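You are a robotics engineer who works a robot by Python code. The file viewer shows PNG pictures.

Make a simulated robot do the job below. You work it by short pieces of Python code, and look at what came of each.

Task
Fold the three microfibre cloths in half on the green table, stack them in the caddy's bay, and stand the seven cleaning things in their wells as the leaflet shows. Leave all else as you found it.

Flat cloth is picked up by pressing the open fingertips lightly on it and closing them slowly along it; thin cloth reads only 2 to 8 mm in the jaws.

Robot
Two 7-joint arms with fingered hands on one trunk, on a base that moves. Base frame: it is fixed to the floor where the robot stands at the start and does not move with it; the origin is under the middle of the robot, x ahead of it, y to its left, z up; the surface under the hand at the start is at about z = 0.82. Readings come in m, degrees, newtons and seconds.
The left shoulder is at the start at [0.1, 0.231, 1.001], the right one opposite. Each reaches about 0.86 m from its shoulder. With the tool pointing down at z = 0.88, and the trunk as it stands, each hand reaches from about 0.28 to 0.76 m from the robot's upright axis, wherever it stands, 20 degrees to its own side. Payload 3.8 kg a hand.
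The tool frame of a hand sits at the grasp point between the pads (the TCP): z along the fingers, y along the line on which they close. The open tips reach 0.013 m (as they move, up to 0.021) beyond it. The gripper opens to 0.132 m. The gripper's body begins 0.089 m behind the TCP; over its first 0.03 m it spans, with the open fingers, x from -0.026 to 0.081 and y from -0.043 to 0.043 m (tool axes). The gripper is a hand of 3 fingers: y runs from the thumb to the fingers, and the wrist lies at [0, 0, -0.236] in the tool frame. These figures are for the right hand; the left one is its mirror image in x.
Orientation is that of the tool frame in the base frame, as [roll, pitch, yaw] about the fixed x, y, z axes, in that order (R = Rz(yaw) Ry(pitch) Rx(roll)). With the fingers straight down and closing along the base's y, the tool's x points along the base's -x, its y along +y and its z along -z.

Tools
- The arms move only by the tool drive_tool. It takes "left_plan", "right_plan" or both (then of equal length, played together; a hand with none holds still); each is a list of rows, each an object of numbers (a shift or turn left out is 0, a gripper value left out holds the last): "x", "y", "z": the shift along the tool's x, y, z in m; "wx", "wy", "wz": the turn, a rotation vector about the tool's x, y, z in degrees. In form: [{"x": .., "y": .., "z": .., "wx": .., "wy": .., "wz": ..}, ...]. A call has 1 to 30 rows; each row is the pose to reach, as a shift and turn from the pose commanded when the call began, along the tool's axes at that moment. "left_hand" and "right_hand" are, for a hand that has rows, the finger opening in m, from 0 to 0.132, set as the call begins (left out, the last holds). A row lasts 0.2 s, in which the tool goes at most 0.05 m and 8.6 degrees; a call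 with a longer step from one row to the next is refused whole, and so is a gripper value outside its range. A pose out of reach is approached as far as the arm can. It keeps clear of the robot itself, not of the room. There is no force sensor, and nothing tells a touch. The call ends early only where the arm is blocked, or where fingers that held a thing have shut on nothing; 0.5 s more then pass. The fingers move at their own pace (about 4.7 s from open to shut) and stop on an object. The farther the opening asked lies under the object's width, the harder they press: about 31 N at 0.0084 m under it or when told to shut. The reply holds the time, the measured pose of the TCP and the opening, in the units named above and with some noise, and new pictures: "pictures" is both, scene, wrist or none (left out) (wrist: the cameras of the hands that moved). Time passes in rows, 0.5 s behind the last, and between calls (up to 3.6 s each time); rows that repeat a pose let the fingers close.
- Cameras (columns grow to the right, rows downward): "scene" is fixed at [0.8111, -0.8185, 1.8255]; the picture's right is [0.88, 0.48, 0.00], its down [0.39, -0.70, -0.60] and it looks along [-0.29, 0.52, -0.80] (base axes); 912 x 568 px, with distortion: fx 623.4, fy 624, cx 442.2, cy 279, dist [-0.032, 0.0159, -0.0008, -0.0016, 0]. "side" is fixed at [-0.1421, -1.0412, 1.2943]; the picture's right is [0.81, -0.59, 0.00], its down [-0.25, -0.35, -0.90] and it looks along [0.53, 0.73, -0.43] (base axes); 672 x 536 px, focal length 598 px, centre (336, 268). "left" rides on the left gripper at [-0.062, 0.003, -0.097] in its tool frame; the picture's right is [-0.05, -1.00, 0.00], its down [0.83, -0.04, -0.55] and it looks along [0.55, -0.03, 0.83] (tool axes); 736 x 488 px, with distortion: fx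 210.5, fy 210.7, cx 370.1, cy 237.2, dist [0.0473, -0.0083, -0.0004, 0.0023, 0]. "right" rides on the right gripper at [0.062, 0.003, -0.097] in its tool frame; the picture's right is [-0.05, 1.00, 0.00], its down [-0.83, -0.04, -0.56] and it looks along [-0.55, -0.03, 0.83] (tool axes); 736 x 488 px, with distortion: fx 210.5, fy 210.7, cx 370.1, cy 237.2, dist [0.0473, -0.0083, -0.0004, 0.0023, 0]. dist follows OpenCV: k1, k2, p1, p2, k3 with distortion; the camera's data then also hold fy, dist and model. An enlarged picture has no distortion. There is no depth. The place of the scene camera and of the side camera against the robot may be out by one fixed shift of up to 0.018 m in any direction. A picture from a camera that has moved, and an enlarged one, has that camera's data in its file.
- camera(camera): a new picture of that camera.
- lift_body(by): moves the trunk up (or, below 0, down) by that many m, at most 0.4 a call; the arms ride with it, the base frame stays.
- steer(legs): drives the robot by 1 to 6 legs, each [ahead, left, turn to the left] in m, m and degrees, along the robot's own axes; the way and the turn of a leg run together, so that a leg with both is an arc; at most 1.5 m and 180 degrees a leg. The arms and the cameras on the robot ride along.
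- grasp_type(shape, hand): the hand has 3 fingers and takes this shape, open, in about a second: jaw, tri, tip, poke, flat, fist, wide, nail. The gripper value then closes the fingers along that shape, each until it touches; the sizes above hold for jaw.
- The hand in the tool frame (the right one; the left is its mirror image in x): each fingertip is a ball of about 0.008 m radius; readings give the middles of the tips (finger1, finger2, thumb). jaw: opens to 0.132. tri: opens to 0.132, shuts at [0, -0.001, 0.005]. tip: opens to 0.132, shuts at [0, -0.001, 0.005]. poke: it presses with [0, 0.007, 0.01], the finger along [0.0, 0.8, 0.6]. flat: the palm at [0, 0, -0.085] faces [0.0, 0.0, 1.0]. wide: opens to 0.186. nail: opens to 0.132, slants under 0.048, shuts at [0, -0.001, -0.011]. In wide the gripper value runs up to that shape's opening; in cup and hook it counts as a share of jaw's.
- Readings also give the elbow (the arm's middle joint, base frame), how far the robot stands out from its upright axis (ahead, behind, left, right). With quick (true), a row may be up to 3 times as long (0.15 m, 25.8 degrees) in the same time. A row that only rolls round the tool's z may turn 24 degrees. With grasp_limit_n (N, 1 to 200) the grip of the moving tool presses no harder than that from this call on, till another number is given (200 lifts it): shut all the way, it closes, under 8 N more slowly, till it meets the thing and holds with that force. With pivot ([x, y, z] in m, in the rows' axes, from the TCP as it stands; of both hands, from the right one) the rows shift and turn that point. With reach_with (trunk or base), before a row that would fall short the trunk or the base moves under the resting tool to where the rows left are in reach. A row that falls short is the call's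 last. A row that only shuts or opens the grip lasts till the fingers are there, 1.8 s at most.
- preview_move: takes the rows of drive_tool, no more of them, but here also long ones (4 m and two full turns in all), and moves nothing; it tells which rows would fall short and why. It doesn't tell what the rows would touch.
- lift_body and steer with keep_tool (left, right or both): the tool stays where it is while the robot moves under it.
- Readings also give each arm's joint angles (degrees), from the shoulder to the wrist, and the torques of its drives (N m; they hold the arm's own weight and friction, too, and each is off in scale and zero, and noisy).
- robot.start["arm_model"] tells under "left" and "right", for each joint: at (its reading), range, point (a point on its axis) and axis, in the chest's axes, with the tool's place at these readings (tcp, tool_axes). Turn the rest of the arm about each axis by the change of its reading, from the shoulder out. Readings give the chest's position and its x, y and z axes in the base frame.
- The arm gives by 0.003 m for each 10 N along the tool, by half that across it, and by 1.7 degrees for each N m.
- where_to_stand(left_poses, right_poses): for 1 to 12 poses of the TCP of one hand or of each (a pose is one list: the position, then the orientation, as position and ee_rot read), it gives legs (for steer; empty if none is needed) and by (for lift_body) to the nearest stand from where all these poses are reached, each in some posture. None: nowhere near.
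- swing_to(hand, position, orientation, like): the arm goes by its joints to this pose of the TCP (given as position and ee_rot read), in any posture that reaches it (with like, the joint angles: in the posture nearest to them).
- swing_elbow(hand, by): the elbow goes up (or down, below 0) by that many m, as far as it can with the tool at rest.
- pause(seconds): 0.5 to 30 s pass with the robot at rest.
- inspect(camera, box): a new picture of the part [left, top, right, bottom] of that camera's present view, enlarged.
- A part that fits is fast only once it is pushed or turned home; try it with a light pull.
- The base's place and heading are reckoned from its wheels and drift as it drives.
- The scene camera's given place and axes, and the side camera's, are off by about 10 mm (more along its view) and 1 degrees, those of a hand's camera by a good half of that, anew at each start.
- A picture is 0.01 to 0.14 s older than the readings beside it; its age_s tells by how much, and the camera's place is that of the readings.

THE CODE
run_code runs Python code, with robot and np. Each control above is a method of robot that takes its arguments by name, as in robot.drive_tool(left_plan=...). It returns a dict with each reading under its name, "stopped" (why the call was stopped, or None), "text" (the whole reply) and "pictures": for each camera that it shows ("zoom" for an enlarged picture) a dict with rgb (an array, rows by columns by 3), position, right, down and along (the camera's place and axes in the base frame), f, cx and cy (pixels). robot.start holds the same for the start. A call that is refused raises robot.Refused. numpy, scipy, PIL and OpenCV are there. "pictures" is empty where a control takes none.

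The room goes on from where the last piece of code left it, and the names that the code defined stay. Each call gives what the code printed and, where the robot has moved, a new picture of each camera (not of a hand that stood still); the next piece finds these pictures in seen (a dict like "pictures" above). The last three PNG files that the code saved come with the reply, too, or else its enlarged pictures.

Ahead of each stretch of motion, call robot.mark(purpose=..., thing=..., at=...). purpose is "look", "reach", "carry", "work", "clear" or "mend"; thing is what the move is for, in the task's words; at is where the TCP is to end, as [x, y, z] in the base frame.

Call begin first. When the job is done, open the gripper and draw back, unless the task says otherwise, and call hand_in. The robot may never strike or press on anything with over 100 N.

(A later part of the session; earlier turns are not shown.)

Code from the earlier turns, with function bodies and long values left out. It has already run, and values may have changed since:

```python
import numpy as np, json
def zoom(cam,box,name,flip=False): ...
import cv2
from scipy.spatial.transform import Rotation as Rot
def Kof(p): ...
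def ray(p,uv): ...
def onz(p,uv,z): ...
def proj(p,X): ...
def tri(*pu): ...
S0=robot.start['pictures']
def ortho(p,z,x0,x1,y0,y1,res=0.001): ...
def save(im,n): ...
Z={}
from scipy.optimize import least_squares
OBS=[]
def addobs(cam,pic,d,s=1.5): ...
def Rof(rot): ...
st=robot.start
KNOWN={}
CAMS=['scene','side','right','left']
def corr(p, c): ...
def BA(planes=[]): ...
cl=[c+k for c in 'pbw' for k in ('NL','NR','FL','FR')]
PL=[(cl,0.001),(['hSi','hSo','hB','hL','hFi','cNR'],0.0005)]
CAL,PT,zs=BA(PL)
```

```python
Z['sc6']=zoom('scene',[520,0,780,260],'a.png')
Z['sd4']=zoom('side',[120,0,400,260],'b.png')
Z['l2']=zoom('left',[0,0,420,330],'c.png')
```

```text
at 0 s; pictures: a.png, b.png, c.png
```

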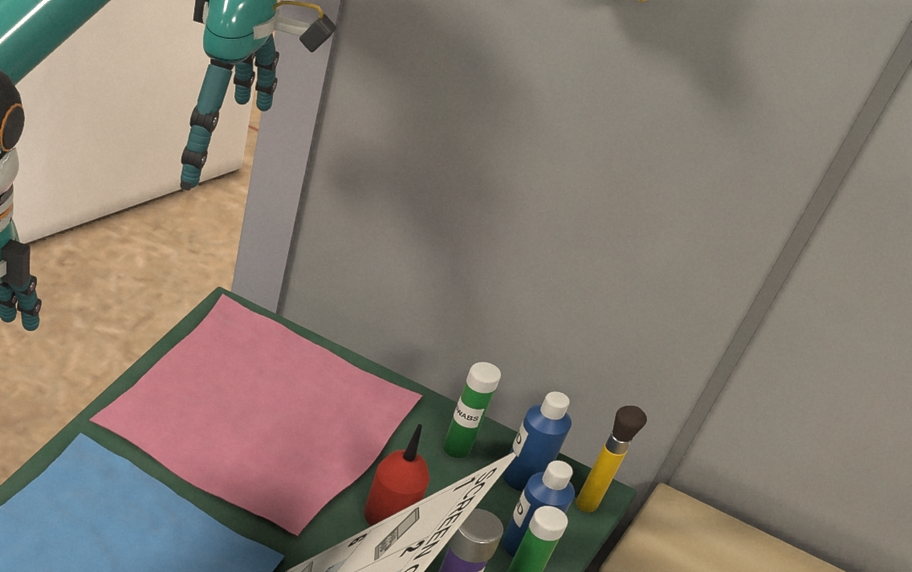

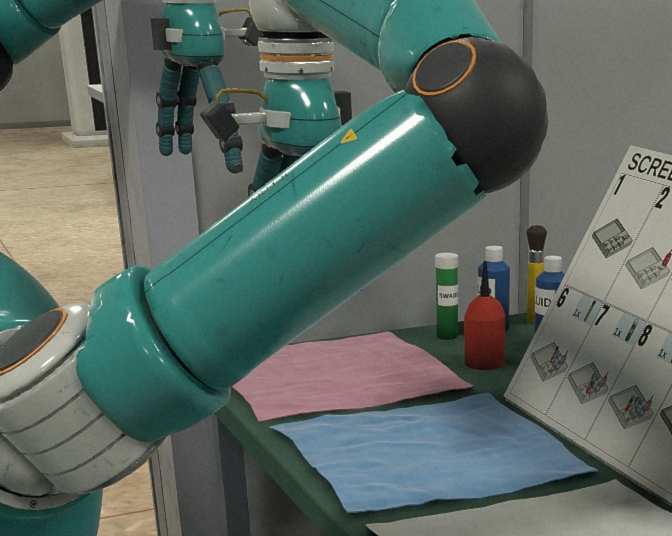

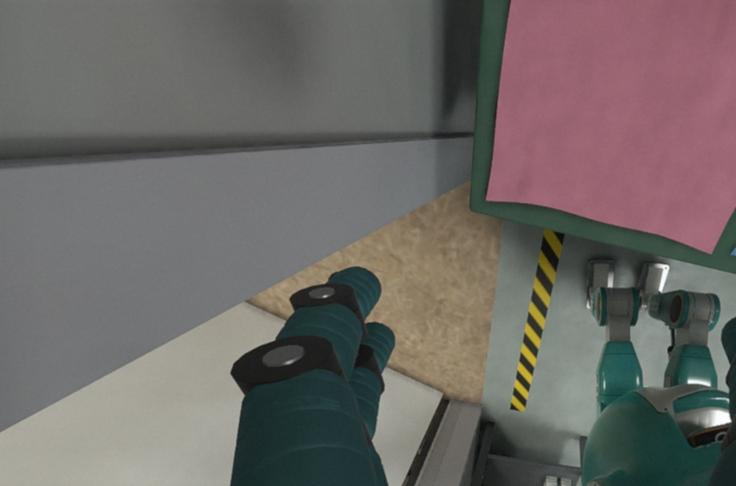

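```python
TH=np.radians(-9.7)
U=np.array([np.cos(TH),np.sin(TH),0]);V=np.array([-np.sin(TH),np.cos(TH),0]);RT=np.array([U,V,[0,0,1.]]).T
def T(X): return np.array(X)@RT     # base->table
def B(X): return RT@np.array(X,float)   # table->base
def cc(cam,p): return corr(p,CAL[cam])
def vline(*pu):
    A=np.zeros((2,2));b=np.zeros(2)
    for p,uv in pu:
        o,v=ray(p,uv);d=v[:2]/np.linalg.norm(v[:2]);M=np.eye(2)-np.outer(d,d);A+=M;b+=M@o[:2]
    return np.append(np.linalg.solve(A,b),0)
s6=cc('scene',Z['sc6']);l2=cc('left',Z['l2']);s4=cc('side',Z['sd4'])
print('frame near',T(vline((s6,(233,290)),(s6,(262,110)),(l2,(0,432)),(l2,(470,182)))))
print('frame far',T(vline((s6,(277,310)),(s6,(335,30)),(l2,(0,168)),(l2,(470,137)))))
print('wall seam',T(vline((s6,(665,480)),(s6,(900,50)),(s4,(523,200)),(s4,(522,10)))))
sc=cc('scene',S0['scene']);sd=cc('side',S0['side'])
for n,a,b in [('leaf TL',(s6,(516,451)),(s4,(630,146))),('leaf TR',(cc('scene',Z['sc3']),(755,329)),(sd,(543,104))),('leaf BR',(cc('scene',Z['sc3']),(523,380)),(cc('side',Z['sd2']),(466,231))),('leaf BL',(cc('scene',Z['sc2']),(783,274)),(s4,(504,396))),
  ('fluidA top',(s6,(557,399)),(cc('side',Z['sd1']),(492,67))),('fluidB top',(s6,(559,468)),(cc('side',Z['sd1']),(589,84))),('brush top',(s6,(631,412)),(cc('side',Z['sd1']),(562,33)))]:
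    X,e=tri(a,b);print(n,T(X),e)
for n in PT: print(n,T(PT[n]))
print('table NL',T(onz(s6,(219,287),0.82)),'FL',T(onz(s6,(636,490),0.82)))
```

```text
frame near [0.3483 0.4736 0.    ]
frame far [0.4    0.4943 0.    ]
wall seam [0.8597 0.5048 0.    ]
leaf TL [0.7848 0.1204 1.0824] [0.0001, 0.0001]
leaf TR [ 0.7872 -0.3036  1.0842] [0.0001, 0.0001]
leaf BR [ 0.6362 -0.3036  0.8223] [0.0012, 0.0012]
leaf BL [0.6343 0.1176 0.8239] [0.0005, 0.0005]
fluidA top [0.7524 0.3747 0.9261] [0.0008, 0.0008]
fluidB top [0.7931 0.2922 0.9264] [0.0, 0.0]
brush top [0.8162 0.377  0.9469] [0.0009, 0.0009]
Lf1 [0.379  0.4143 1.0652]
Lf2 [0.3567 0.4099 1.0657]
Lt [0.393  0.2654 1.0667]
Rf1 [0.3473 0.0538 1.0256]
Rf2 [0.3704 0.0575 1.0263]
Rt [ 0.3838 -0.091   1.0271]
bFL [0.6233 0.1328 0.8233]
bFR [ 0.6157 -0.1153  0.8234]
bNL [0.3721 0.1436 0.8209]
bNR [ 0.3637 -0.1048  0.8247]
blowtip [0.6744 0.2449 0.9436]
cFL [ 0.6699 -0.423   0.8523]
cNL [ 0.3727 -0.4238  0.8522]
cNR [ 0.3726 -0.7471  0.8535]
hB [ 0.4843 -0.6354  0.8536]
hFi [ 0.5582 -0.6356  0.8535]
hL [ 0.4844 -0.7098  0.8535]
hSi [ 0.4163 -0.6357  0.8535]
hSo [ 0.4161 -0.7099  0.8536]
lfBR [ 0.828  -0.3021  0.8207]
pFL [0.6196 0.411  0.8227]
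pFR [0.6191 0.1632 0.823 ]
pNL [0.3675 0.4142 0.8237]
pNR [0.3676 0.1648 0.8211]
swA [0.6811 0.3685 0.9249]
wFL [ 0.6209 -0.1387  0.8222]
wFR [ 0.6195 -0.3878  0.8222]
wNL [ 0.3693 -0.1341  0.8238]
wNR [ 0.3674 -0.3836  0.8228]
table NL [0.3554 0.4258 0.82  ] FL [0.8488 0.427  0.82  ]
at 0 s; pictures: none, as the robot has not moved
```

```python
from scipy.spatial.transform import Slerp
LAST=dict(robot.start)
CMD={h:(np.array(st[h+'_position']),Rof(st[h+'_ee_rot'])) for h in ('left','right')}
OFF=np.zeros(3)   # dx,dy,dth: reckoned = Rz(dth)*world + (dx,dy)
def Rz(a): return Rot.from_euler('z',a,degrees=True).as_matrix()
def W2R(p,Rm=None):
    A=Rz(OFF[2]);q=A@B(p)+np.array([OFF[0],OFF[1],0])
    return q if Rm is None else (q,A@RT@Rm)
def R2W(p,Rm=None):
    A=Rz(OFF[2]);q=T(A.T@(np.array(p)-np.array([OFF[0],OFF[1],0])))
    return q if Rm is None else (q,RT.T@A.T@Rm)
def ori(yaw=0,tilt=0,tdir=0):
    # table frame. yaw 0: tool y along +v, z down. tilt: fingers swing towards heading tdir
    R0=Rz(yaw)@np.diag([-1.,1,-1])
    ax=Rz(tdir)@np.array([0,-1.,0])
    return Rot.from_rotvec(ax*np.radians(tilt)).as_matrix()@R0
def meas(h,r=None):
    r=r or LAST; return R2W(np.array(r[h+'_position']),Rof(r[h+'_ee_rot']))
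def cmdW(h): return R2W(*CMD[h])
def rows_of(h,poses):
    p0,R0=CMD[h];out=[]
    for p,Rm in poses:
        p,Rm=W2R(p,Rm);s=R0.T@(p-p0);w=np.degrees(Rot.from_matrix(R0.T@Rm).as_rotvec())
        out.append(dict(zip(('x','y','z','wx','wy','wz'),[round(float(a),5) for a in (*s,*w)])))
    return out
def dense(start,wps,blend=0.04):
    P=[np.array(start[0],float)]+[np.array(w[0],float) for w in wps];Rs=Rot.from_matrix([start[1]]+[w[1] for w in wps])
    sl=Slerp(np.arange(len(P)),Rs);pts=[];ts=[]
    n=len(P);L=[np.linalg.norm(P[i+1]-P[i]) for i in range(n-1)]
    fr=lambda i:min(0.5,blend/max(L[i],1e-6))
    for i in range(n-1):
        a=fr(i) if i>0 else 0;b=1-fr(i) if i<n-2 else 1
        for s in np.linspace(a,b,40): pts.append(P[i]*(1-s)+P[i+1]*s);ts.append(i+s)
        if i<n-2:
            c=fr(i+1);A=P[i]*(1-b)+P[i+1]*b;C=P[i+1]*(1-c)+P[i+2]*c
            for s in np.linspace(0,1,40)[1:-1]:
                pts.append((1-s)**2*A+2*s*(1-s)*P[i+1]+s*s*C);ts.append((1-s)**2*(i+b)+2*s*(1-s)*(i+1)+s*s*(i+1+c))
    return np.array(pts),sl(np.clip(ts,0,n-1))
def cost_of(d,step,astep):
    pts,Rs=d;dp=np.linalg.norm(np.diff(pts,axis=0),axis=1)/step;da=np.degrees((Rs[:-1].inv()*Rs[1:]).magnitude())/astep
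    return np.maximum(np.maximum(dp,da),1e-7)
def plan(step=0.04,astep=7.5,blend=0.04,nmin=1,**wp):
    D={h:dense(cmdW(h),w,blend) for h,w in wp.items()}
    cs={h:cost_of(D[h],step,astep) for h in D}
    if len(D)==2 and len(cs['left'])==len(cs['right']):
        m=np.maximum(cs['left'],cs['right']);cs={h:m for h in D}
    tot=max(c.sum() for c in cs.values());N=max(int(np.ceil(tot))+(2 if tot>2 else 0),nmin)
    w=np.ones(N)
    if N>=5: w[0]=w[-1]=0.3;w[1]=w[-2]=0.7
    s=np.cumsum(w)/w.sum();out={}
    for h in D:
        c=np.concatenate([[0],np.cumsum(cs[h])]);c/=c[-1];pts,Rs=D[h];sl=Slerp(c,Rs)
        out[h]=[(np.array([np.interp(x,c,pts[:,k]) for k in range(3)]),sl(min(x,1.0)).as_matrix()) for x in s]
    return out
def show(r=None):
    r=r or LAST
    print('t',r['time_s'],'stopped',r['stopped'],'base',r['robot x, y, heading'],'chest',r['chest position'])
    for h in ('left','right'):
        p,Rm=meas(h,r);c,Rc=cmdW(h)
        print(h,'p',p,'err',(p-c)*1000,'rot err',np.degrees(Rot.from_matrix(Rm@Rc.T).as_rotvec()).round(1),'gap',r[h+'_finger_gap'],'elbow',R2W(r[h+'_elbow']).round(3))
        print('   q',r[h+'_joint angles'],'tq',r[h+'_joint torques'],'tips',r[h+'_fingertips'])
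def run(pl,gl=None,gr=None,pictures='none',**kw):
    global LAST
    n=len(next(iter(pl.values())))
    for i in range(0,n,30):
        a={h+'_plan':rows_of(h,ps[i:i+30]) for h,ps in pl.items()}
        if i==0:
            if gl is not None: a['left_hand']=gl
            if gr is not None: a['right_hand']=gr
        if pictures!='none': a['pictures']=pictures
        r=robot.drive_tool(**a,**kw);LAST=r
        for h,ps in pl.items(): CMD[h]=W2R(*ps[i:i+30][-1])
        if r['stopped'] or 'short' in r['text']:
            print('!!',r['text']);break
    return r
def preview(pl):
    return robot.preview_move(**{h+'_plan':rows_of(h,ps) for h,ps in pl.items()})
def mark(purpose,thing,p): robot.mark(purpose=purpose,thing=thing,at=[round(float(a),3) for a in W2R(p)])
R90=ori(90)
print(R90)
for tilt in (35,50):
    pl={'left':[((0.585,0.10,0.90),R90),((0.585,0.10,0.835),R90),((0.5,0.10,0.89),ori(90,tilt/2)),((0.41,0.105,0.845),ori(90,tilt))],
    'right':[((0.585,-0.075,0.90),R90),((0.585,-0.075,0.835),R90),((0.5,-0.075,0.89),ori(90,tilt/2)),((0.41,-0.07,0.845),ori(90,tilt))]}
    r=preview(pl);print(r['text']);print(r.keys())
```

```text
[[-0. -1.  0.]
 [-1.  0.  0.]
 [ 0.  0. -1.]]
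right hand would fall short: row 4 (row 4: joint 4 at its end (1 is at the shoulder); short by 0.038 m and 7.0 degrees; the last pose is in reach with the trunk moved by -0.1 m; with reach_with the robot looks for a place from which the rows are in reach)
left fingertips at the last pose, as now bent (base frame): [[0.367, 0.056, 0.799], [0.363, 0.032, 0.799], [0.485, 0.024, 0.885]]
right fingertips at the last pose, as now bent (base frame): [[0.333, -0.14, 0.799], [0.337, -0.117, 0.799], [0.455, -0.149, 0.885]]
dict_keys(['stopped', 'text', 'right hand would fall short', 'left fingertips at the last pose, as now bent (base frame)', 'right fingertips at the last pose, as now bent (base frame)', 'pictures'])
left hand would fall short: row 4 (row 4: joint 4 at its end (1 is at the shoulder); short by 0.023 m and 6.0 degrees; the last pose is in reach with the trunk moved by 0.1 m; with reach_with the robot looks for a place from which the rows are in reach)
right hand would fall short: row 4 (row 4: joint 4 at its end (1 is at the shoulder); short by 0.063 m and 17.0 degrees; the last pose is in reach with the trunk moved by 0.15 m; with reach_with the robot looks for a place from which the rows are in reach)
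left fingertips at the last pose, as now bent (base frame): [[0.381, 0.054, 0.785], [0.377, 0.03, 0.785], [0.473, 0.026, 0.9]]
right fingertips at the last pose, as now bent (base frame): [[0.347, -0.143, 0.785], [0.351, -0.119, 0.785], [0.443, -0.147, 0.9]]
dict_keys(['stopped', 'text', 'left hand would fall short', 'right hand would fall short', 'left fingertips at the last pose, as now bent (base frame)', 'right fingertips at the last pose, as now bent (base frame)', 'pictures'])
at 0 s; pictures: scene, side
```

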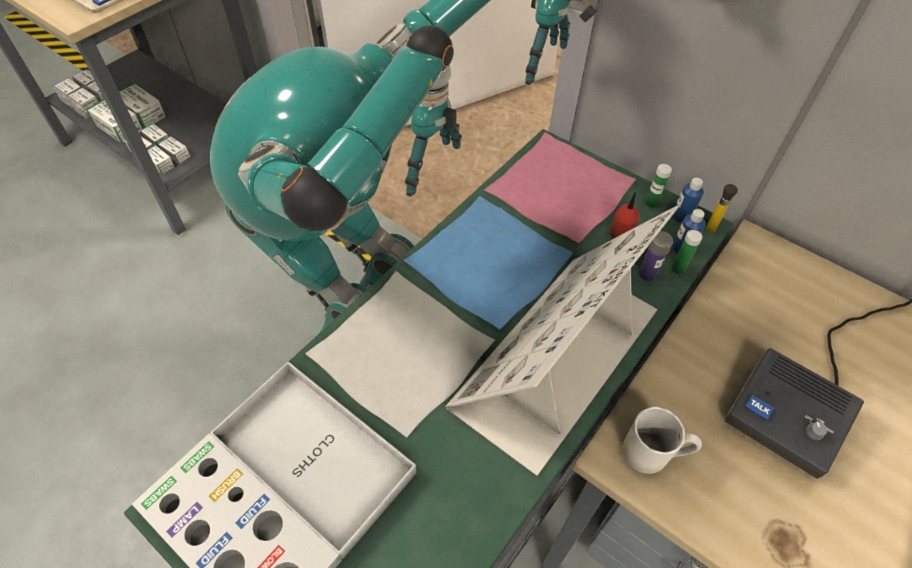

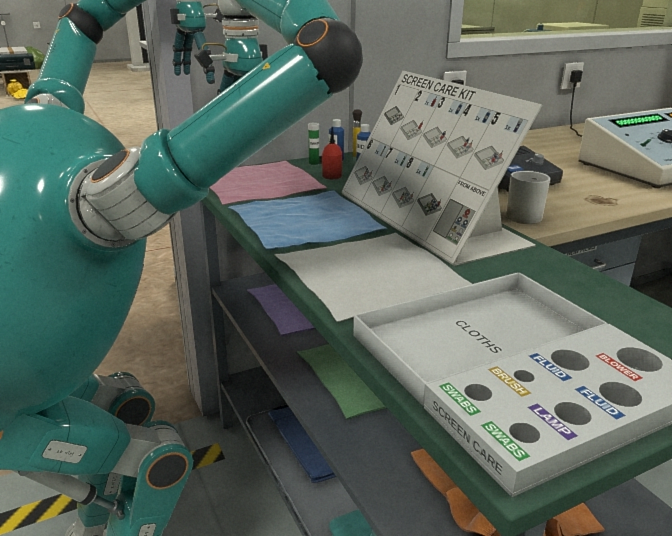

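```python
AM=robot.start['arm_model']
def chest(r=None):
    r=r or LAST; A=np.array(r['chest axes']).T; return np.array(r['chest position']),A
print(chest())
def fk(h,q,ch=None):
    m=AM[h];c,A=ch or chest();Rm=np.eye(3);t=np.zeros(3);pts=[];axs=[]
    for i in range(7):
        p=Rm@np.array(m['point'][i])+t;a=Rm@np.array(m['axis'][i]);a/=np.linalg.norm(a)
        pts.append(c+A@p);axs.append(A@a)
        D=Rot.from_rotvec(a*np.radians(q[i]-m['at'][i])).as_matrix();Rm=D@Rm;t=D@(t-p)+p
    ta=np.array(m['tool_axes']).T;u_,_,vt=np.linalg.svd(ta);ta=u_@vt
    return c+A@(Rm@np.array(m['tcp'])+t),A@Rm@ta,np.array(pts),np.array(axs)
for h in ('left','right'):
    p,Rm,pts,axs=fk(h,st[h+'_joint angles']);print(p,st[h+'_position'],'\n',Rm,'\n',pts,st[h+'_elbow'])
    print('upper',np.linalg.norm(pts[3]-pts[1]),'fore',np.linalg.norm(pts[5]-pts[3]))
    for q4 in (2,20,60,100,144):
        q=list(st[h+'_joint angles']);q[3]=q4;pp=fk(h,q)[2];print(q4,np.linalg.norm(pp[5]-pp[1]))
def pose6(p,Rm):
    p,Rm=W2R(p,Rm);return [round(float(a),4) for a in (*p,*Rot.from_matrix(Rm).as_euler('xyz',degrees=True))]
r=robot.where_to_stand(left_poses=[pose6((0.585,0.10,0.835),R90),pose6((0.41,0.105,0.845),ori(90,50))],right_poses=[pose6((0.585,-0.075,0.835),R90),pose6((0.41,-0.07,0.845),ori(90,50))]);print(r['text'])
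```

```text
(array([0.0585, 0.    , 0.9821]), array([[ 0.8317,  0.    ,  0.5553],
       [ 0.    ,  1.    ,  0.    ],
       [-0.5553,  0.    ,  0.8317]]))
[0.4331 0.2702 1.0698] [0.4329, 0.2704, 1.07] 
 [[-1.     -0.0072  0.0015]
 [-0.0072  1.     -0.0012]
 [-0.0015 -0.0012 -1.    ]] 
 [[0.0751 0.1739 0.971 ]
 [0.1005 0.231  1.0003]
 [0.1409 0.3064 1.0454]
 [0.2534 0.464  1.1652]
 [0.3207 0.4159 1.2209]
 [0.4327 0.2705 1.3061]
 [0.4328 0.2705 1.2511]] [0.2531, 0.4641, 1.165]
upper 0.32385468845466 fore 0.2990049210952392
2 0.6209785162586217
20 0.6209038866396122
60 0.5666718488380958
100 0.4442544302530192
144 0.2489555023227995
[ 0.3618 -0.0784  1.0324] [0.3619, -0.0783, 1.0328] 
 [[-1.      0.0045 -0.0016]
 [ 0.0045  1.     -0.0017]
 [ 0.0016 -0.0017 -1.    ]] 
 [[ 0.0751 -0.1739  0.971 ]
 [ 0.1028 -0.2314  0.9973]
 [ 0.1705 -0.2783  1.0481]
 [ 0.3361 -0.3624  1.1797]
 [ 0.3594 -0.2748  1.2212]
 [ 0.3621 -0.078   1.2686]
 [ 0.362  -0.0781  1.2137]] [0.3361, -0.3621, 1.18]
upper 0.3237537229988274 fore 0.2991005811725171
2 0.6209850268387234
20 0.6209072166151285
60 0.5666643963606259
100 0.44423462347119547
144 0.24892107547683218
legs: []
by: -0.2
at 0 s; pictures: scene, side
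```

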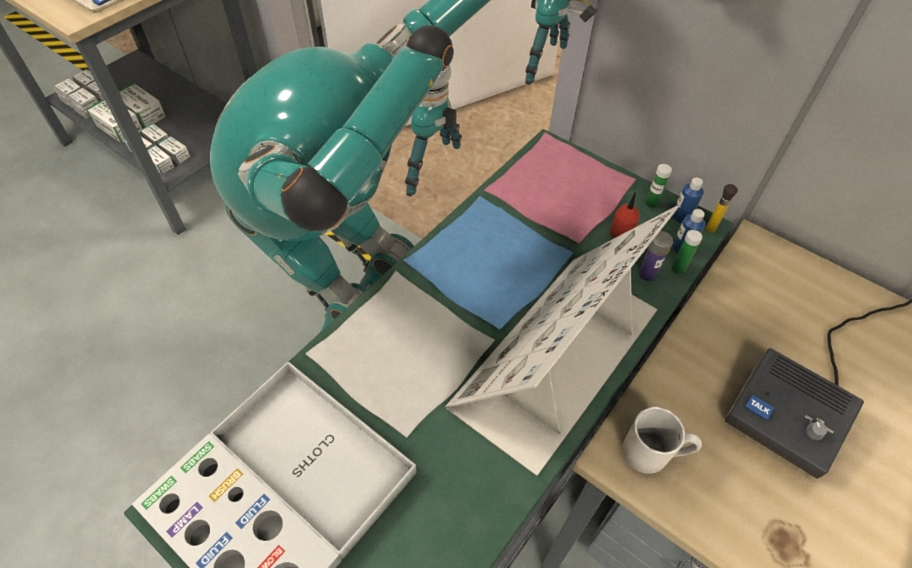

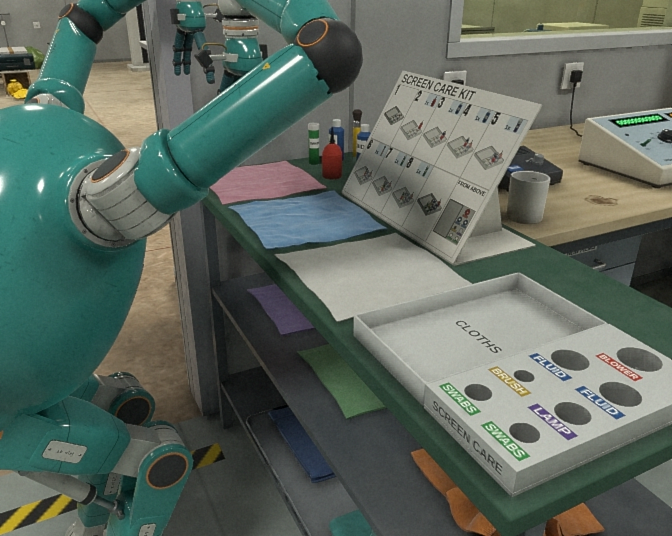

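```python
mark('reach','blue microfibre cloth',(0.585,0.10,0.835))
r=robot.lift_body(by=0.15,keep_tool='both');LAST=r;print(r['text']);show()
for tilt in (35,50):
    pl={'left':[((0.585,0.10,0.90),R90),((0.585,0.10,0.835),R90),((0.5,0.10,0.89),ori(90,tilt/2)),((0.41,0.105,0.845),ori(90,tilt))],
    'right':[((0.585,-0.075,0.90),R90),((0.585,-0.075,0.835),R90),((0.5,-0.075,0.89),ori(90,tilt/2)),((0.41,-0.07,0.845),ori(90,tilt))]}
    r=preview(pl);print(r['text'])
```

```text
time_s: 3.4
left_position: [0.4332, 0.2706, 1.0696]
left_ee_rot: [179.9, 0.1, -179.8]
left_finger_gap: 0.132
left_shape: jaw
left_fingertips: [[-0.0121, 0.0738, 0.0057], [0.0115, 0.0733, 0.0048], [0.0007, -0.0754, 0.0041]]
left_joint angles: [141.1, 85.8, -104.6, 110.9, -62.7, 88.4, -41.0]
left_joint torques: [11.32, -1.16, 6.9, -2.01, -0.01, 0.1, -0.04]
left_elbow: [0.2171, 0.477, 1.2999]
right_position: [0.3622, -0.0786, 1.0326]
right_ee_rot: [-179.9, 0.0, 179.7]
right_finger_gap: 0.132
right_shape: jaw
right_fingertips: [[0.012, 0.0732, 0.0059], [-0.0116, 0.0737, 0.0047], [-0.0002, -0.0749, 0.0042]]
right_joint angles: [130.1, 60.2, -83.6, 121.6, 115.6, -83.1, -2.6]
right_joint torques: [14.26, 1.69, 8.42, -1.84, 0.07, -0.02, 0.45]
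right_elbow: [0.3199, -0.373, 1.293]
trunk travel left (down, up): [-0.429, 0.053]
robot x, y, heading: [-0.0001, -0.0022, -0.0]
stands out: [0.52, 0.28, 0.55, 0.44]
chest position: [0.0212, 0.0001, 1.1326]
chest axes: [[0.9437, 0.0, -0.3309], [0.0, 1.0, 0.0], [0.3309, 0.0, 0.9437]]
t 3.4 stopped None base [-0.0001, -0.0022, -0.0] chest [0.0212, 0.0001, 1.1326]
left p [0.3814 0.3397 1.0696] err [ 0.262   0.2477 -0.4   ] rot err [ 0.1  0.  -0.2] gap 0.132 elbow [0.134 0.507 1.3  ]
   q [141.1, 85.8, -104.6, 110.9, -62.7, 88.4, -41.0] tq [11.32, -1.16, 6.9, -2.01, -0.01, 0.1, -0.04] tips [[-0.0121, 0.0738, 0.0057], [0.0115, 0.0733, 0.0048], [0.0007, -0.0754, 0.0041]]
right p [ 0.3703 -0.0164  1.0326] err [ 0.3463 -0.2452 -0.2   ] rot err [-0.  -0.  -0.1] gap 0.132 elbow [ 0.378 -0.314  1.293]
   q [130.1, 60.2, -83.6, 121.6, 115.6, -83.1, -2.6] tq [14.26, 1.69, 8.42, -1.84, 0.07, -0.02, 0.45] tips [[0.012, 0.0732, 0.0059], [-0.0116, 0.0737, 0.0047], [-0.0002, -0.0749, 0.0042]]
every row is in reach
left fingertips at the last pose, as now bent (base frame): [[0.367, 0.056, 0.799], [0.363, 0.032, 0.799], [0.485, 0.024, 0.885]]
right fingertips at the last pose, as now bent (base frame): [[0.333, -0.14, 0.799], [0.337, -0.117, 0.799], [0.455, -0.149, 0.885]]
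every row is in reach
left fingertips at the last pose, as now bent (base frame): [[0.381, 0.054, 0.785], [0.377, 0.03, 0.785], [0.473, 0.026, 0.9]]
right fingertips at the last pose, as now bent (base frame): [[0.347, -0.143, 0.785], [0.351, -0.119, 0.785], [0.443, -0.147, 0.9]]
at 3 s; pictures: scene, side
```

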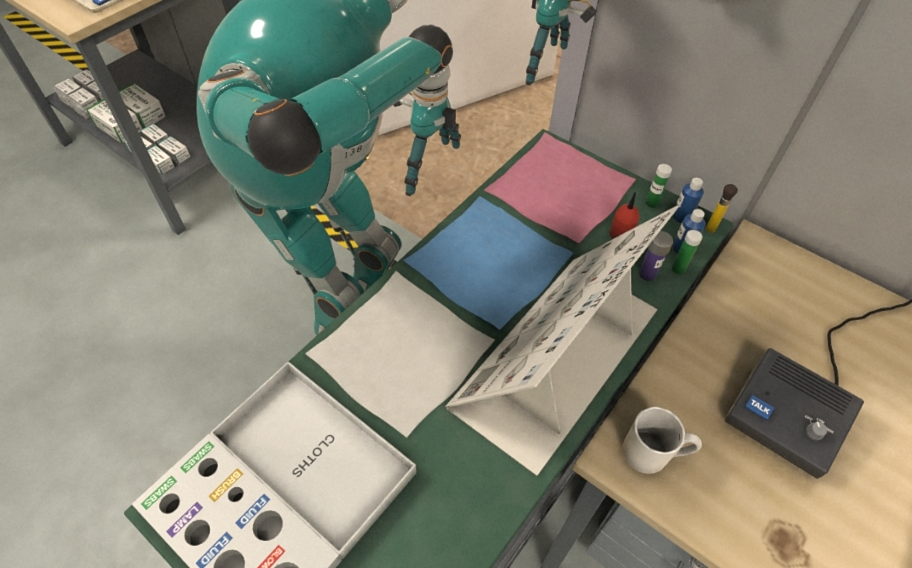

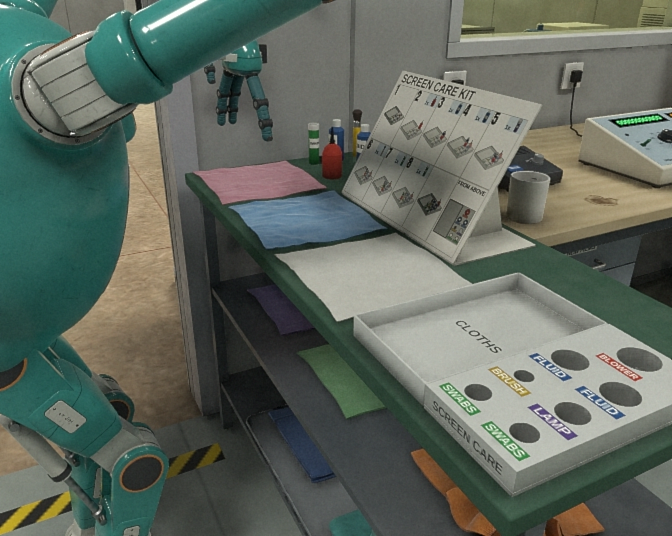

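```python
mark('reach','blue microfibre cloth',(0.583,0.097,0.86))
pl=plan(left=[((0.57,0.11,0.93),R90),((0.583,0.097,0.86),R90)],right=[((0.57,-0.075,0.93),R90),((0.580,-0.078,0.86),R90)],nmin=18)
r=run(pl,gl=0.04,gr=0.04);show()
```

```text
t 7.4 stopped None base [-0.0001, -0.0022, -0.0] chest [0.0214, 0.0001, 1.1322]
left p [0.583  0.0968 0.8603] err [ 0.0225 -0.1827  0.3   ] rot err [ 0.1  0.1 -0.3] gap 0.0389 elbow [0.346 0.253 1.191]
   q [120.1, 22.6, -111.0, 54.8, -58.1, 68.6, 38.4] tq [18.52, 6.58, 5.11, -2.41, -0.09, -0.04, 0.03] tips [[-0.0125, 0.028, 0.005], [0.0122, 0.0276, 0.0054], [0.0003, -0.0285, 0.0044]]
right p [ 0.5806 -0.0781  0.8605] err [ 0.5588 -0.0986  0.5   ] rot err [0.2 0.1 0. ] gap 0.0409 elbow [ 0.414 -0.318  1.161]
   q [103.4, 55.1, -86.7, 84.7, 96.2, -76.9, -119.2] tq [16.76, 4.52, 8.73, 0.23, 0.06, -0.02, 0.5] tips [[0.0119, 0.0279, 0.0039], [-0.0115, 0.0283, 0.0054], [0.0006, -0.0286, 0.0037]]
at 7 s; pictures: scene, right, left, side
```

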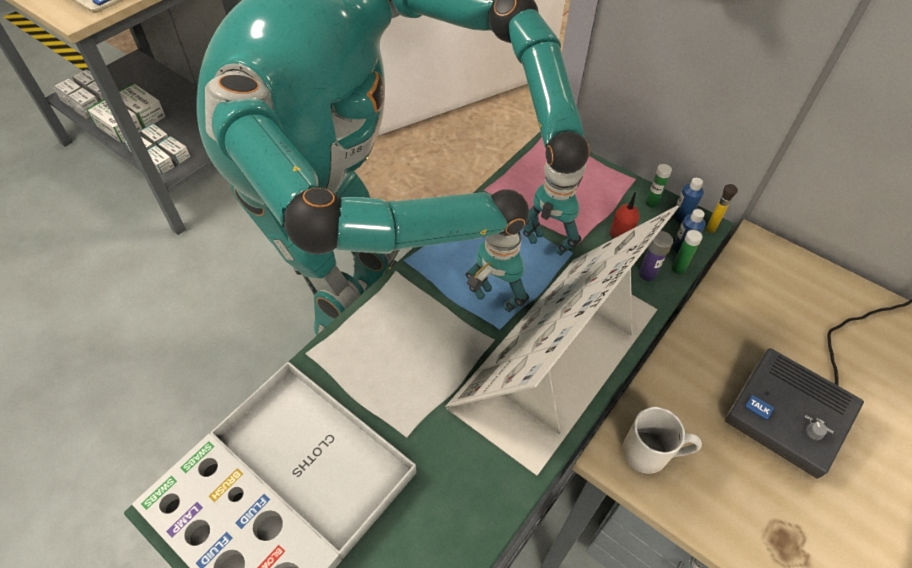

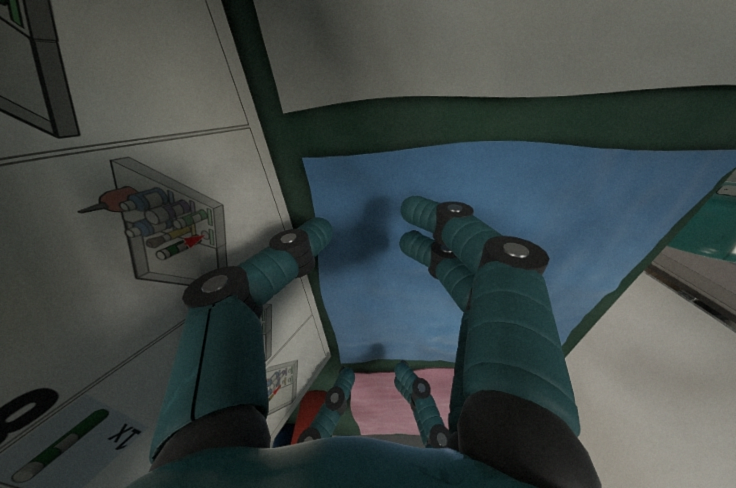

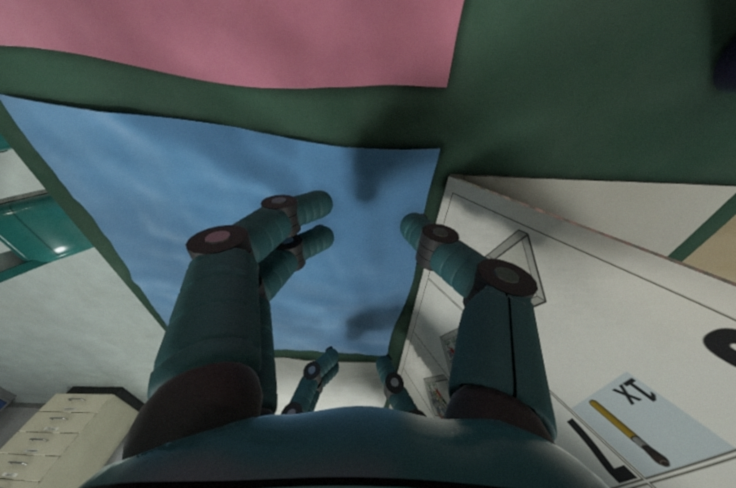

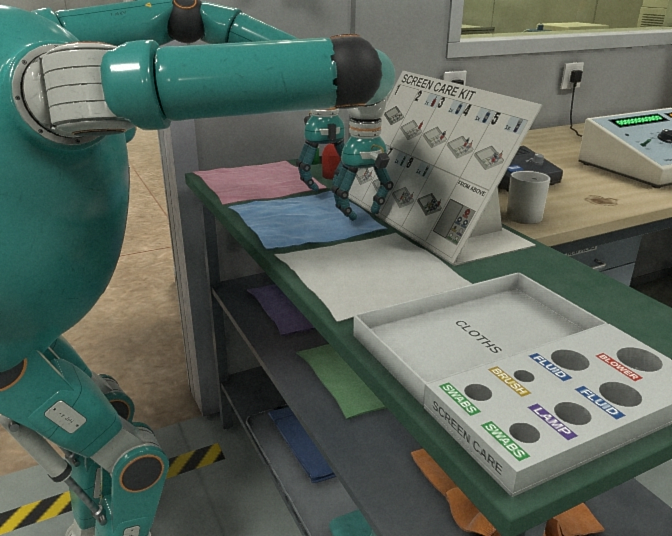

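```python
Z['r4']=zoom('right',[170,90,470,400],'a.png')
Z['l3']=zoom('left',[270,70,570,400],'b.png')
Z['sd5']=zoom('side',[290,120,420,250],'c.png')
H1=dict(seen);R1=dict(LAST)
def toolpt(h,p,uv,x):
    o,v=ray(p,uv);P=np.array(LAST[h+'_position']);Rm=Rof(LAST[h+'_ee_rot']);o=Rm.T@(o-P);v=Rm.T@v
    return o+v*(x-o[0])/v[0]
p=cc('right',seen['right'])
for uv in [(215,285),(290,240),(183,295)]: print('thumb',toolpt('right',p,uv,0.012))
for uv in [(516,250),(455,210)]: print('finger',toolpt('right',p,uv,0.023))
print(toolpt('right',p,(319,231),0),toolpt('right',p,(416,210),0.012),toolpt('right',p,(413,244),-0.012))
```

```text
thumb [ 0.012  -0.049  -0.0464]
thumb [ 0.012  -0.032  -0.0205]
thumb [ 0.012  -0.0568 -0.0504]
finger [ 0.023   0.0473 -0.0467]
finger [ 0.023   0.0386 -0.0196]
[ 0.     -0.027   0.0058] [0.012  0.0277 0.0036] [-0.012   0.028   0.0062]
at 7 s; pictures: a.png, b.png, c.png
```

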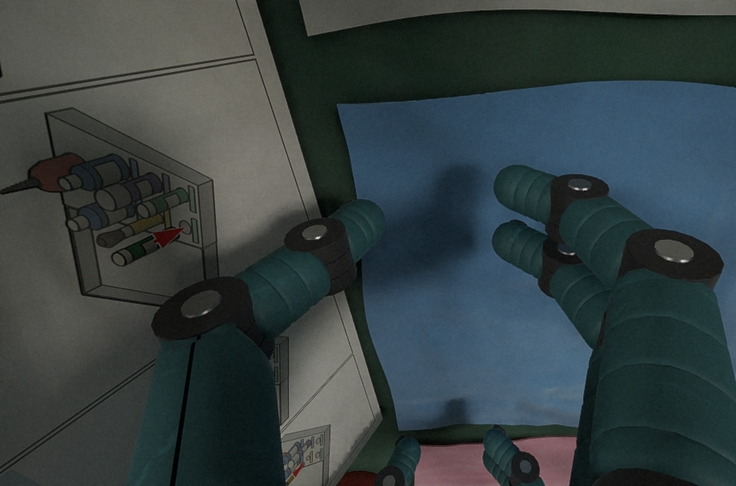

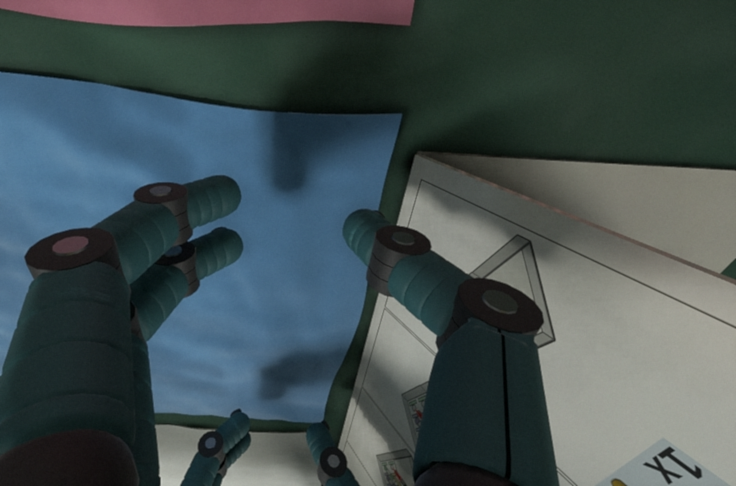

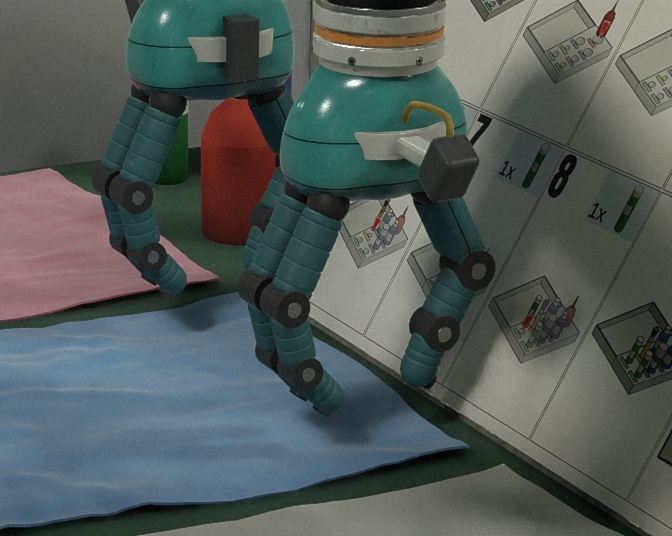

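```python
def tipsB(h,r=None):
    r=r or LAST;return [np.array(r[h+'_position'])+Rof(r[h+'_ee_rot'])@np.array(t) for t in r[h+'_fingertips']]
for h,c in (('left','L'),('right','R')):
    for n,t in zip(('f1','f2','t'),tipsB(h)): KNOWN[c+n+'b']=(t,0.0015)
addobs('right',Z['r4'],dict(bFR=(337,104),wFL=(308,36),bFL=(397,430)))
addobs('right',Z['r4'],dict(Rf1b=(516,187),Rf2b=(512,241),Rtb=(361,222)),3)
addobs('left',Z['l3'],dict(bFL=(402,113),pFR=(411,24)))
addobs('left',Z['l3'],dict(Lf1b=(219,196),Lf2b=(223,246),Ltb=(364,230)),3)
addobs('side',Z['sd5'],dict(Rtb=(418,371),Rf1b=(329,398),Lf2b=(173,279)),3)
CAL,PT,zs=BA(PL)
for c in CAMS: print(c,np.degrees(CAL[c][:3]),CAL[c][3:])
for n in PT:
    if n in KNOWN: print(n,(PT[n]-KNOWN[n][0])*1000)
    elif n[0]=='b': print(n,T(PT[n]))
print(zs)
def camW(cam,p):
    q=cc(cam,p)
    if cam in('left','right'):
        A=RT.T@Rz(OFF[2]).T;q['position']=R2W(q['position'])
    else:
        A=RT.T;q['position']=T(q['position'])
    for k in('right','down','along'): q[k]=A@q[k]
    return q
def orthoW(p,z,x0,x1,y0,y1,res=0.0005,g=0.05,pts=[]):
    xs=np.arange(x1,x0,-res);ys=np.arange(y1,y0,-res)
    X,Y=np.meshgrid(xs,ys,indexing='ij');P=np.stack([X.ravel(),Y.ravel(),np.full(X.size,z)],1)
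    uv=proj(p,P).reshape(X.shape+(2,)).astype(np.float32)
    c=(P-np.array(p['position']));dep=(c@np.array(p['along'])/np.linalg.norm(c,axis=1)).reshape(X.shape);uv[dep<0.38]=-10
    im=np.ascontiguousarray(cv2.remap(p['rgb'],uv[...,0],uv[...,1],cv2.INTER_CUBIC));ov=im.copy()
    for x in np.arange(np.ceil(x0/g)*g,x1,g):
        r=int(round((x1-x)/res));cv2.line(ov,(0,r),(im.shape[1],r),(255,255,0),1);cv2.putText(im,'%.2f'%x,(2,r-2),0,0.4,(255,255,0),1);cv2.putText(ov,'%.2f'%x,(2,r-2),0,0.4,(255,255,0),1)
    for y in np.arange(np.ceil(y0/g)*g,y1,g):
        c=int(round((y1-y)/res));cv2.line(ov,(c,0),(c,im.shape[0]),(255,255,0),1);cv2.putText(im,'%.2f'%y,(c+2,12),0,0.4,(255,255,0),1);cv2.putText(ov,'%.2f'%y,(c+2,12),0,0.4,(255,255,0),1)
    im=cv2.addWeighted(im,0.6,ov,0.4,0)
    for q in pts: cv2.circle(im,(int(round((y1-q[1])/res)),int(round((x1-q[0])/res))),int((q[3] if len(q)>3 else 0.008)/res),(255,0,0),1)
    return im
tp=[R2W(t) for h in('left','right') for t in tipsB(h)]
save(orthoW(camW('right',seen['right']),0.822,0.34,0.68,-0.18,0.2,pts=tp),'a.png')
save(orthoW(camW('left',seen['left']),0.822,0.34,0.68,-0.18,0.2,pts=tp),'b.png')
save(orthoW(camW('scene',Z['sc2']),0.822,0.34,0.68,-0.18,0.2,pts=tp),'c.png')
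```

```text
scene [ 0.1021 -0.5606 -0.508 ] [-0.0034 -0.0038  0.0043]
side [-0.4522  1.0127 -0.3413] [-0.013   0.016   0.0127]
right [-0.4714 -0.3973 -0.4397] [ 0.0058 -0.0019 -0.0011]
left [-0.6787  0.4096  0.0082] [-0.0005  0.0018 -0.0064]
Lf1 [-1.0362  0.7766  1.7341]
Lf1b [-0.9129 -0.1425  0.3376]
Lf2 [-0.1274  0.8226  1.3443]
Lf2b [-1.0005  1.7917  1.2728]
Lt [-0.4237  1.1664  1.8169]
Ltb [-1.1504  0.2973 -0.3869]
Rf1 [ 1.7739  0.8133 -0.1478]
Rf1b [-0.5651  0.2161 -1.3257]
Rf2 [ 1.5415  0.1414 -0.666 ]
Rf2b [-0.2356 -0.151  -0.0984]
Rt [ 1.7423  0.4411 -0.5649]
Rtb [-1.6849  0.6059 -1.1747]
bFL [0.624 0.135 0.826]
bFR [ 0.616  -0.1125  0.826 ]
bNL [0.3727 0.1453 0.8225]
bNR [ 0.3646 -0.1026  0.8268]
blowtip [0.674  0.2466 0.9462]
[0.8252 0.8559]
at 7 s; pictures: a.png, b.png, c.png
```

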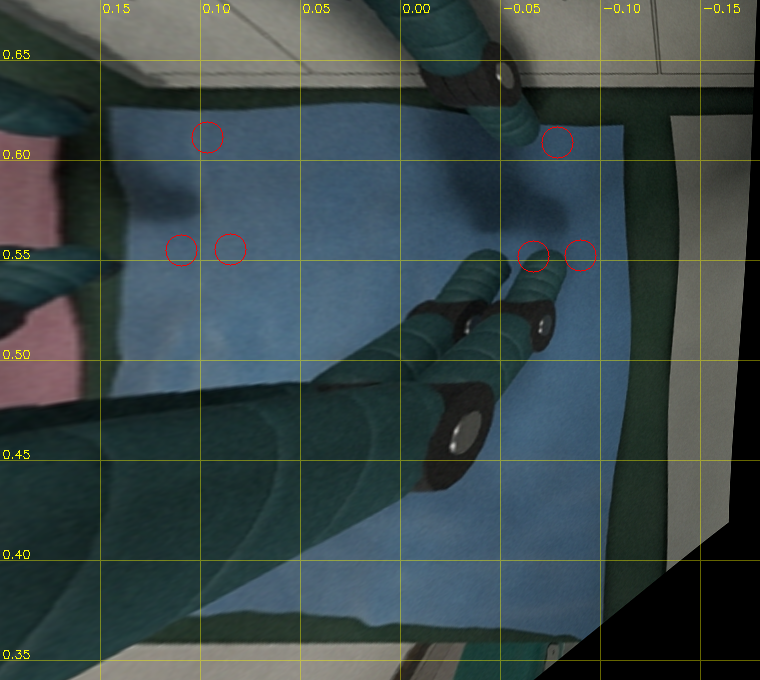

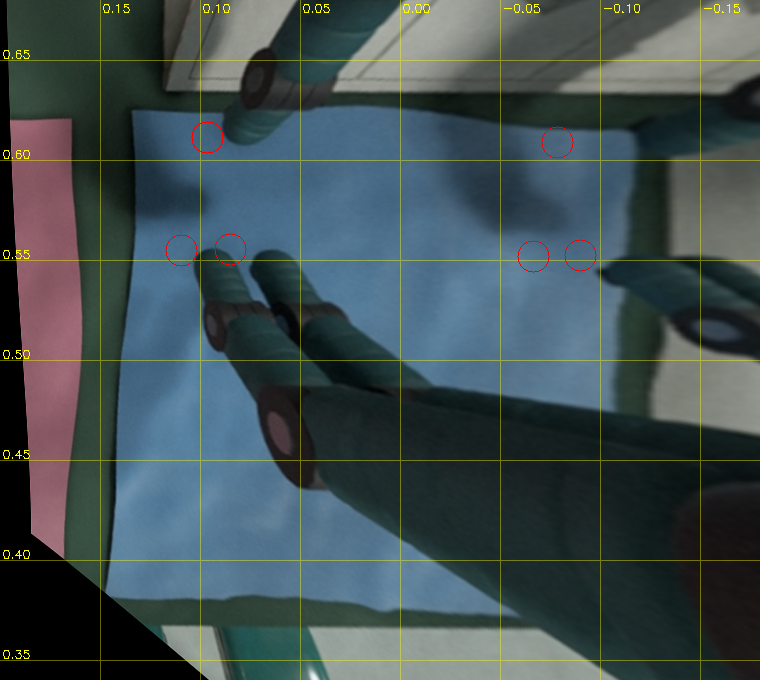

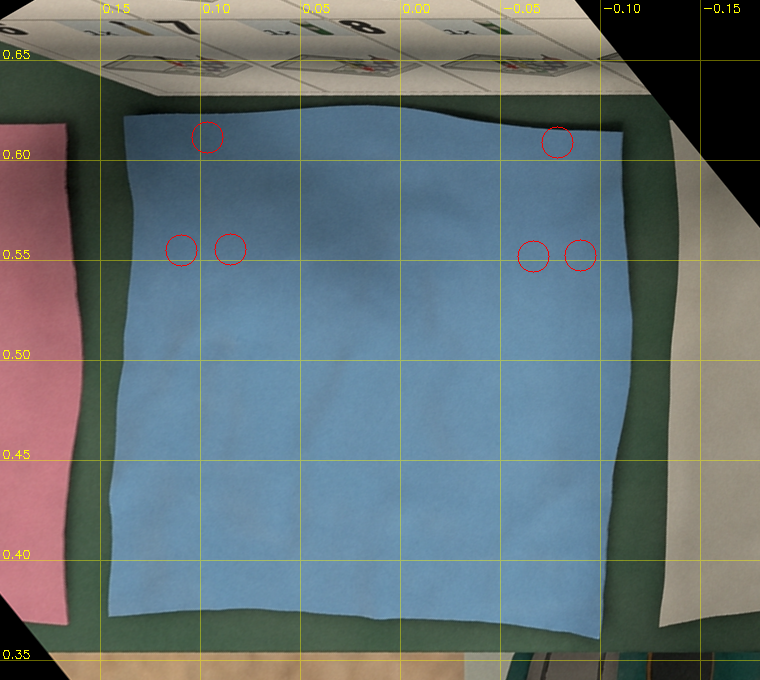

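```python
def force(h,r,r0):
    p,Rm,pts,axs=fk(h,r[h+'_joint angles'],chest(r));J=np.array([np.cross(a,p-q) for a,q in zip(axs,pts)])
    d=np.array(r[h+'_joint torques'])-np.array(r0[h+'_joint torques'])
    return T(-np.linalg.lstsq(J,d,rcond=None)[0]).round(1)
mark('reach','blue microfibre cloth',(0.585,0.097,0.836))
pl=plan(left=[((0.585,0.097,0.836),R90)],right=[((0.579,-0.078,0.836),R90)],step=0.01)
r=run(pl);show()
for h in('left','right'): print(force(h,r,R1))
zoom('side',[290,140,400,240],'a.png');
```

```text
t 9.0 stopped None base [-0.0001, -0.0022, -0.0] chest [0.0212, 0.0002, 1.1322]
left p [0.5853 0.097  0.8364] err [0.3233 0.0076 0.4   ] rot err [0.1 0.1 0.2] gap 0.0389 elbow [0.349 0.248 1.174]
   q [117.6, 20.8, -111.4, 52.3, -58.9, 67.3, 38.0] tq [19.07, 5.21, 4.5, -2.81, 0.07, 0.15, 0.02] tips [[-0.0125, 0.028, 0.005], [0.0122, 0.0276, 0.0054], [0.0003, -0.0285, 0.0044]]
right p [ 0.579  -0.0779  0.8369] err [-0.004   0.1416  0.9   ] rot err [0.2 0.1 0. ] gap 0.0409 elbow [ 0.415 -0.316  1.148]
   q [101.2, 54.1, -87.0, 84.2, 94.5, -75.0, -119.0] tq [16.79, 4.27, 8.4, 0.35, 0.14, -0.07, 0.4] tips [[0.0119, 0.0279, 0.0039], [-0.0115, 0.0283, 0.0054], [-0.0002, -0.0291, 0.004]]
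[-0.4  1.   0.3]
[ 0.4 -0.1  0.2]
at 9 s; pictures: scene, right, left, side, a.png
```

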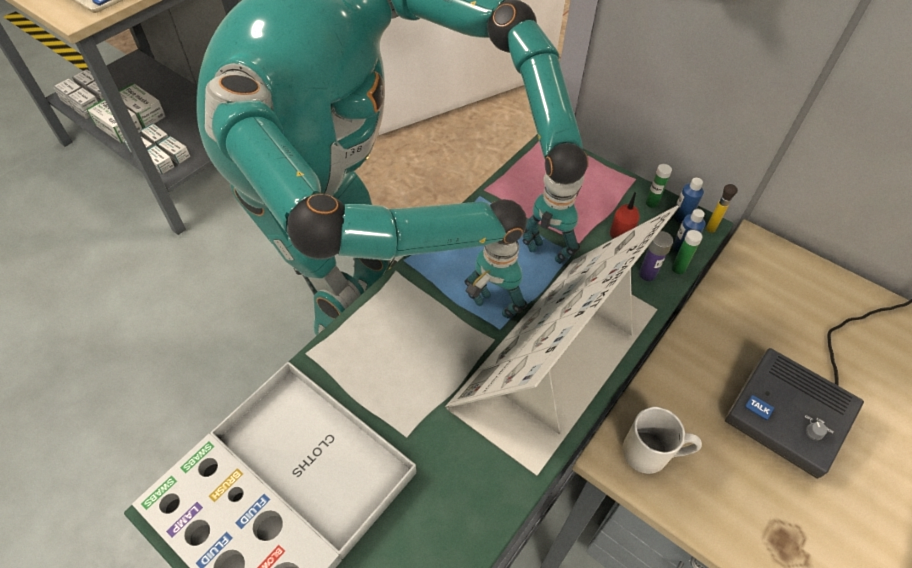

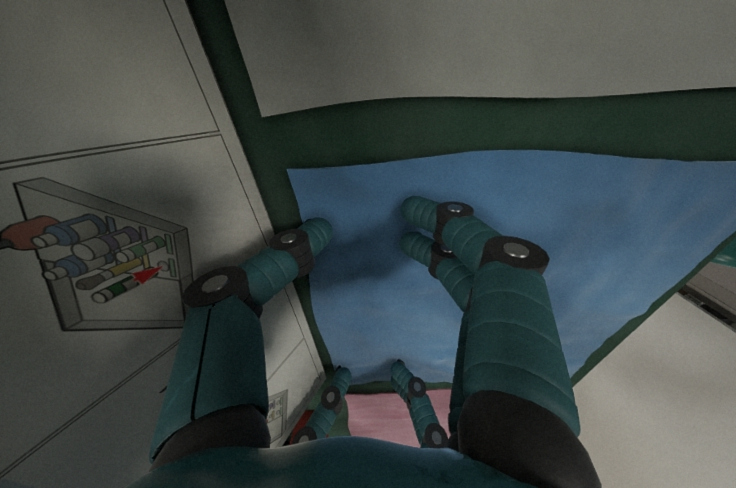

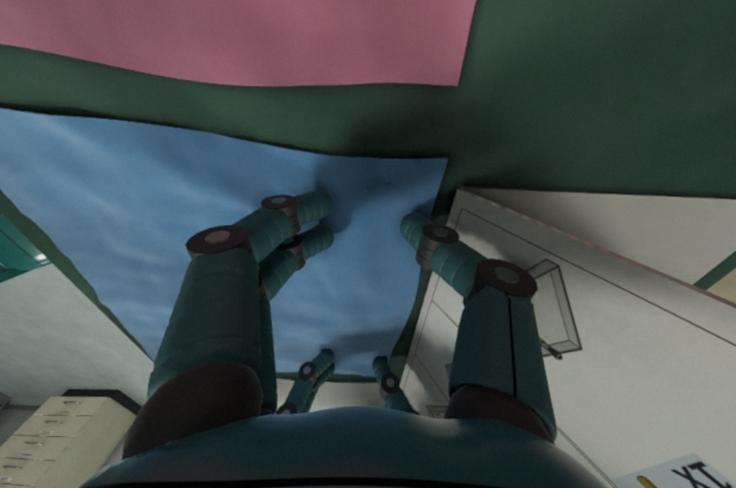

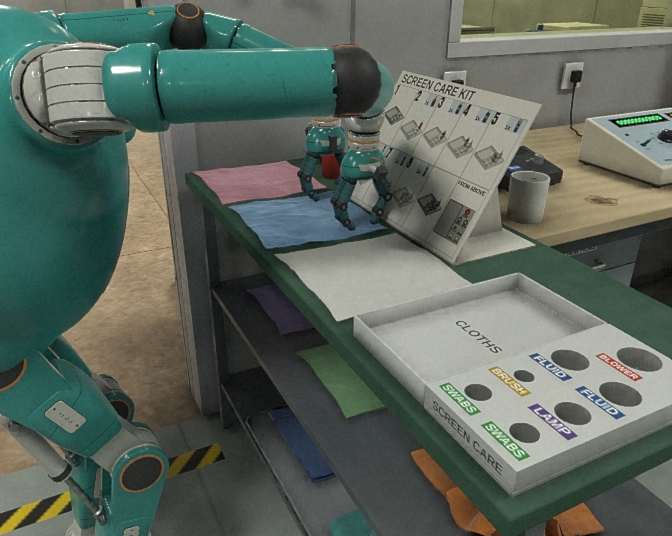

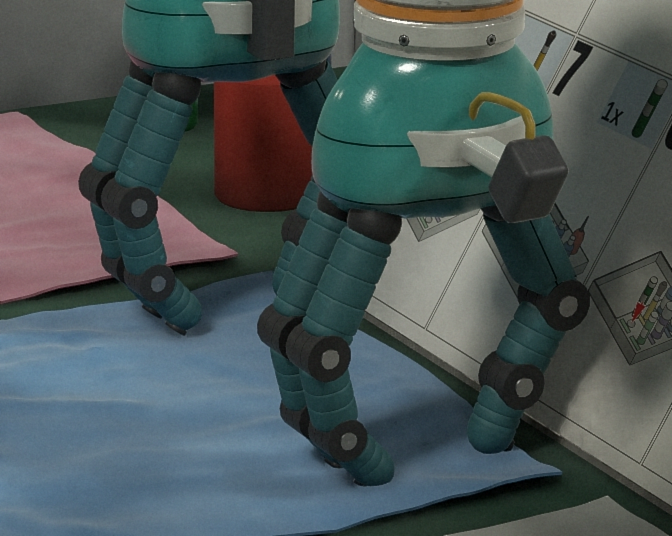

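```python
R2=dict(LAST)
pl=plan(left=[((0.585,0.097,0.8325),R90)],right=[((0.579,-0.078,0.8335),R90)],step=0.01)
r=run(pl);show()
for h in('left','right'): print(force(h,r,R2))
zoom('side',[290,140,400,240],'a.png');
```

```text
t 9.6 stopped None base [-0.0001, -0.0022, -0.0] chest [0.0205, 0.0003, 1.1321]
left p [0.5845 0.0968 0.8332] err [-0.5469 -0.2426  0.7   ] rot err [0.1 0.  0.2] gap 0.0389 elbow [0.349 0.248 1.172]
   q [117.3, 20.7, -111.5, 52.3, -59.0, 66.9, 38.1] tq [18.06, 5.13, 4.66, -2.85, -0.05, 0.01, -0.01] tips [[-0.0125, 0.028, 0.005], [0.0122, 0.0276, 0.0054], [0.0003, -0.0285, 0.0044]]
right p [ 0.5788 -0.0779  0.8372] err [-0.2012  0.1079  3.7   ] rot err [0.1 0.1 0. ] gap 0.0389 elbow [ 0.415 -0.316  1.148]
   q [101.1, 54.0, -87.0, 84.2, 94.4, -75.0, -118.9] tq [13.91, 2.65, 6.94, -0.01, 0.03, 0.35, 0.32] tips [[0.0119, 0.0279, 0.0039], [-0.0115, 0.0283, 0.0054], [-0.0002, -0.0291, 0.004]]
[-1.   0.3  2. ]
[-2.2 -2.   7.7]
at 10 s; pictures: scene, side, a.png
```

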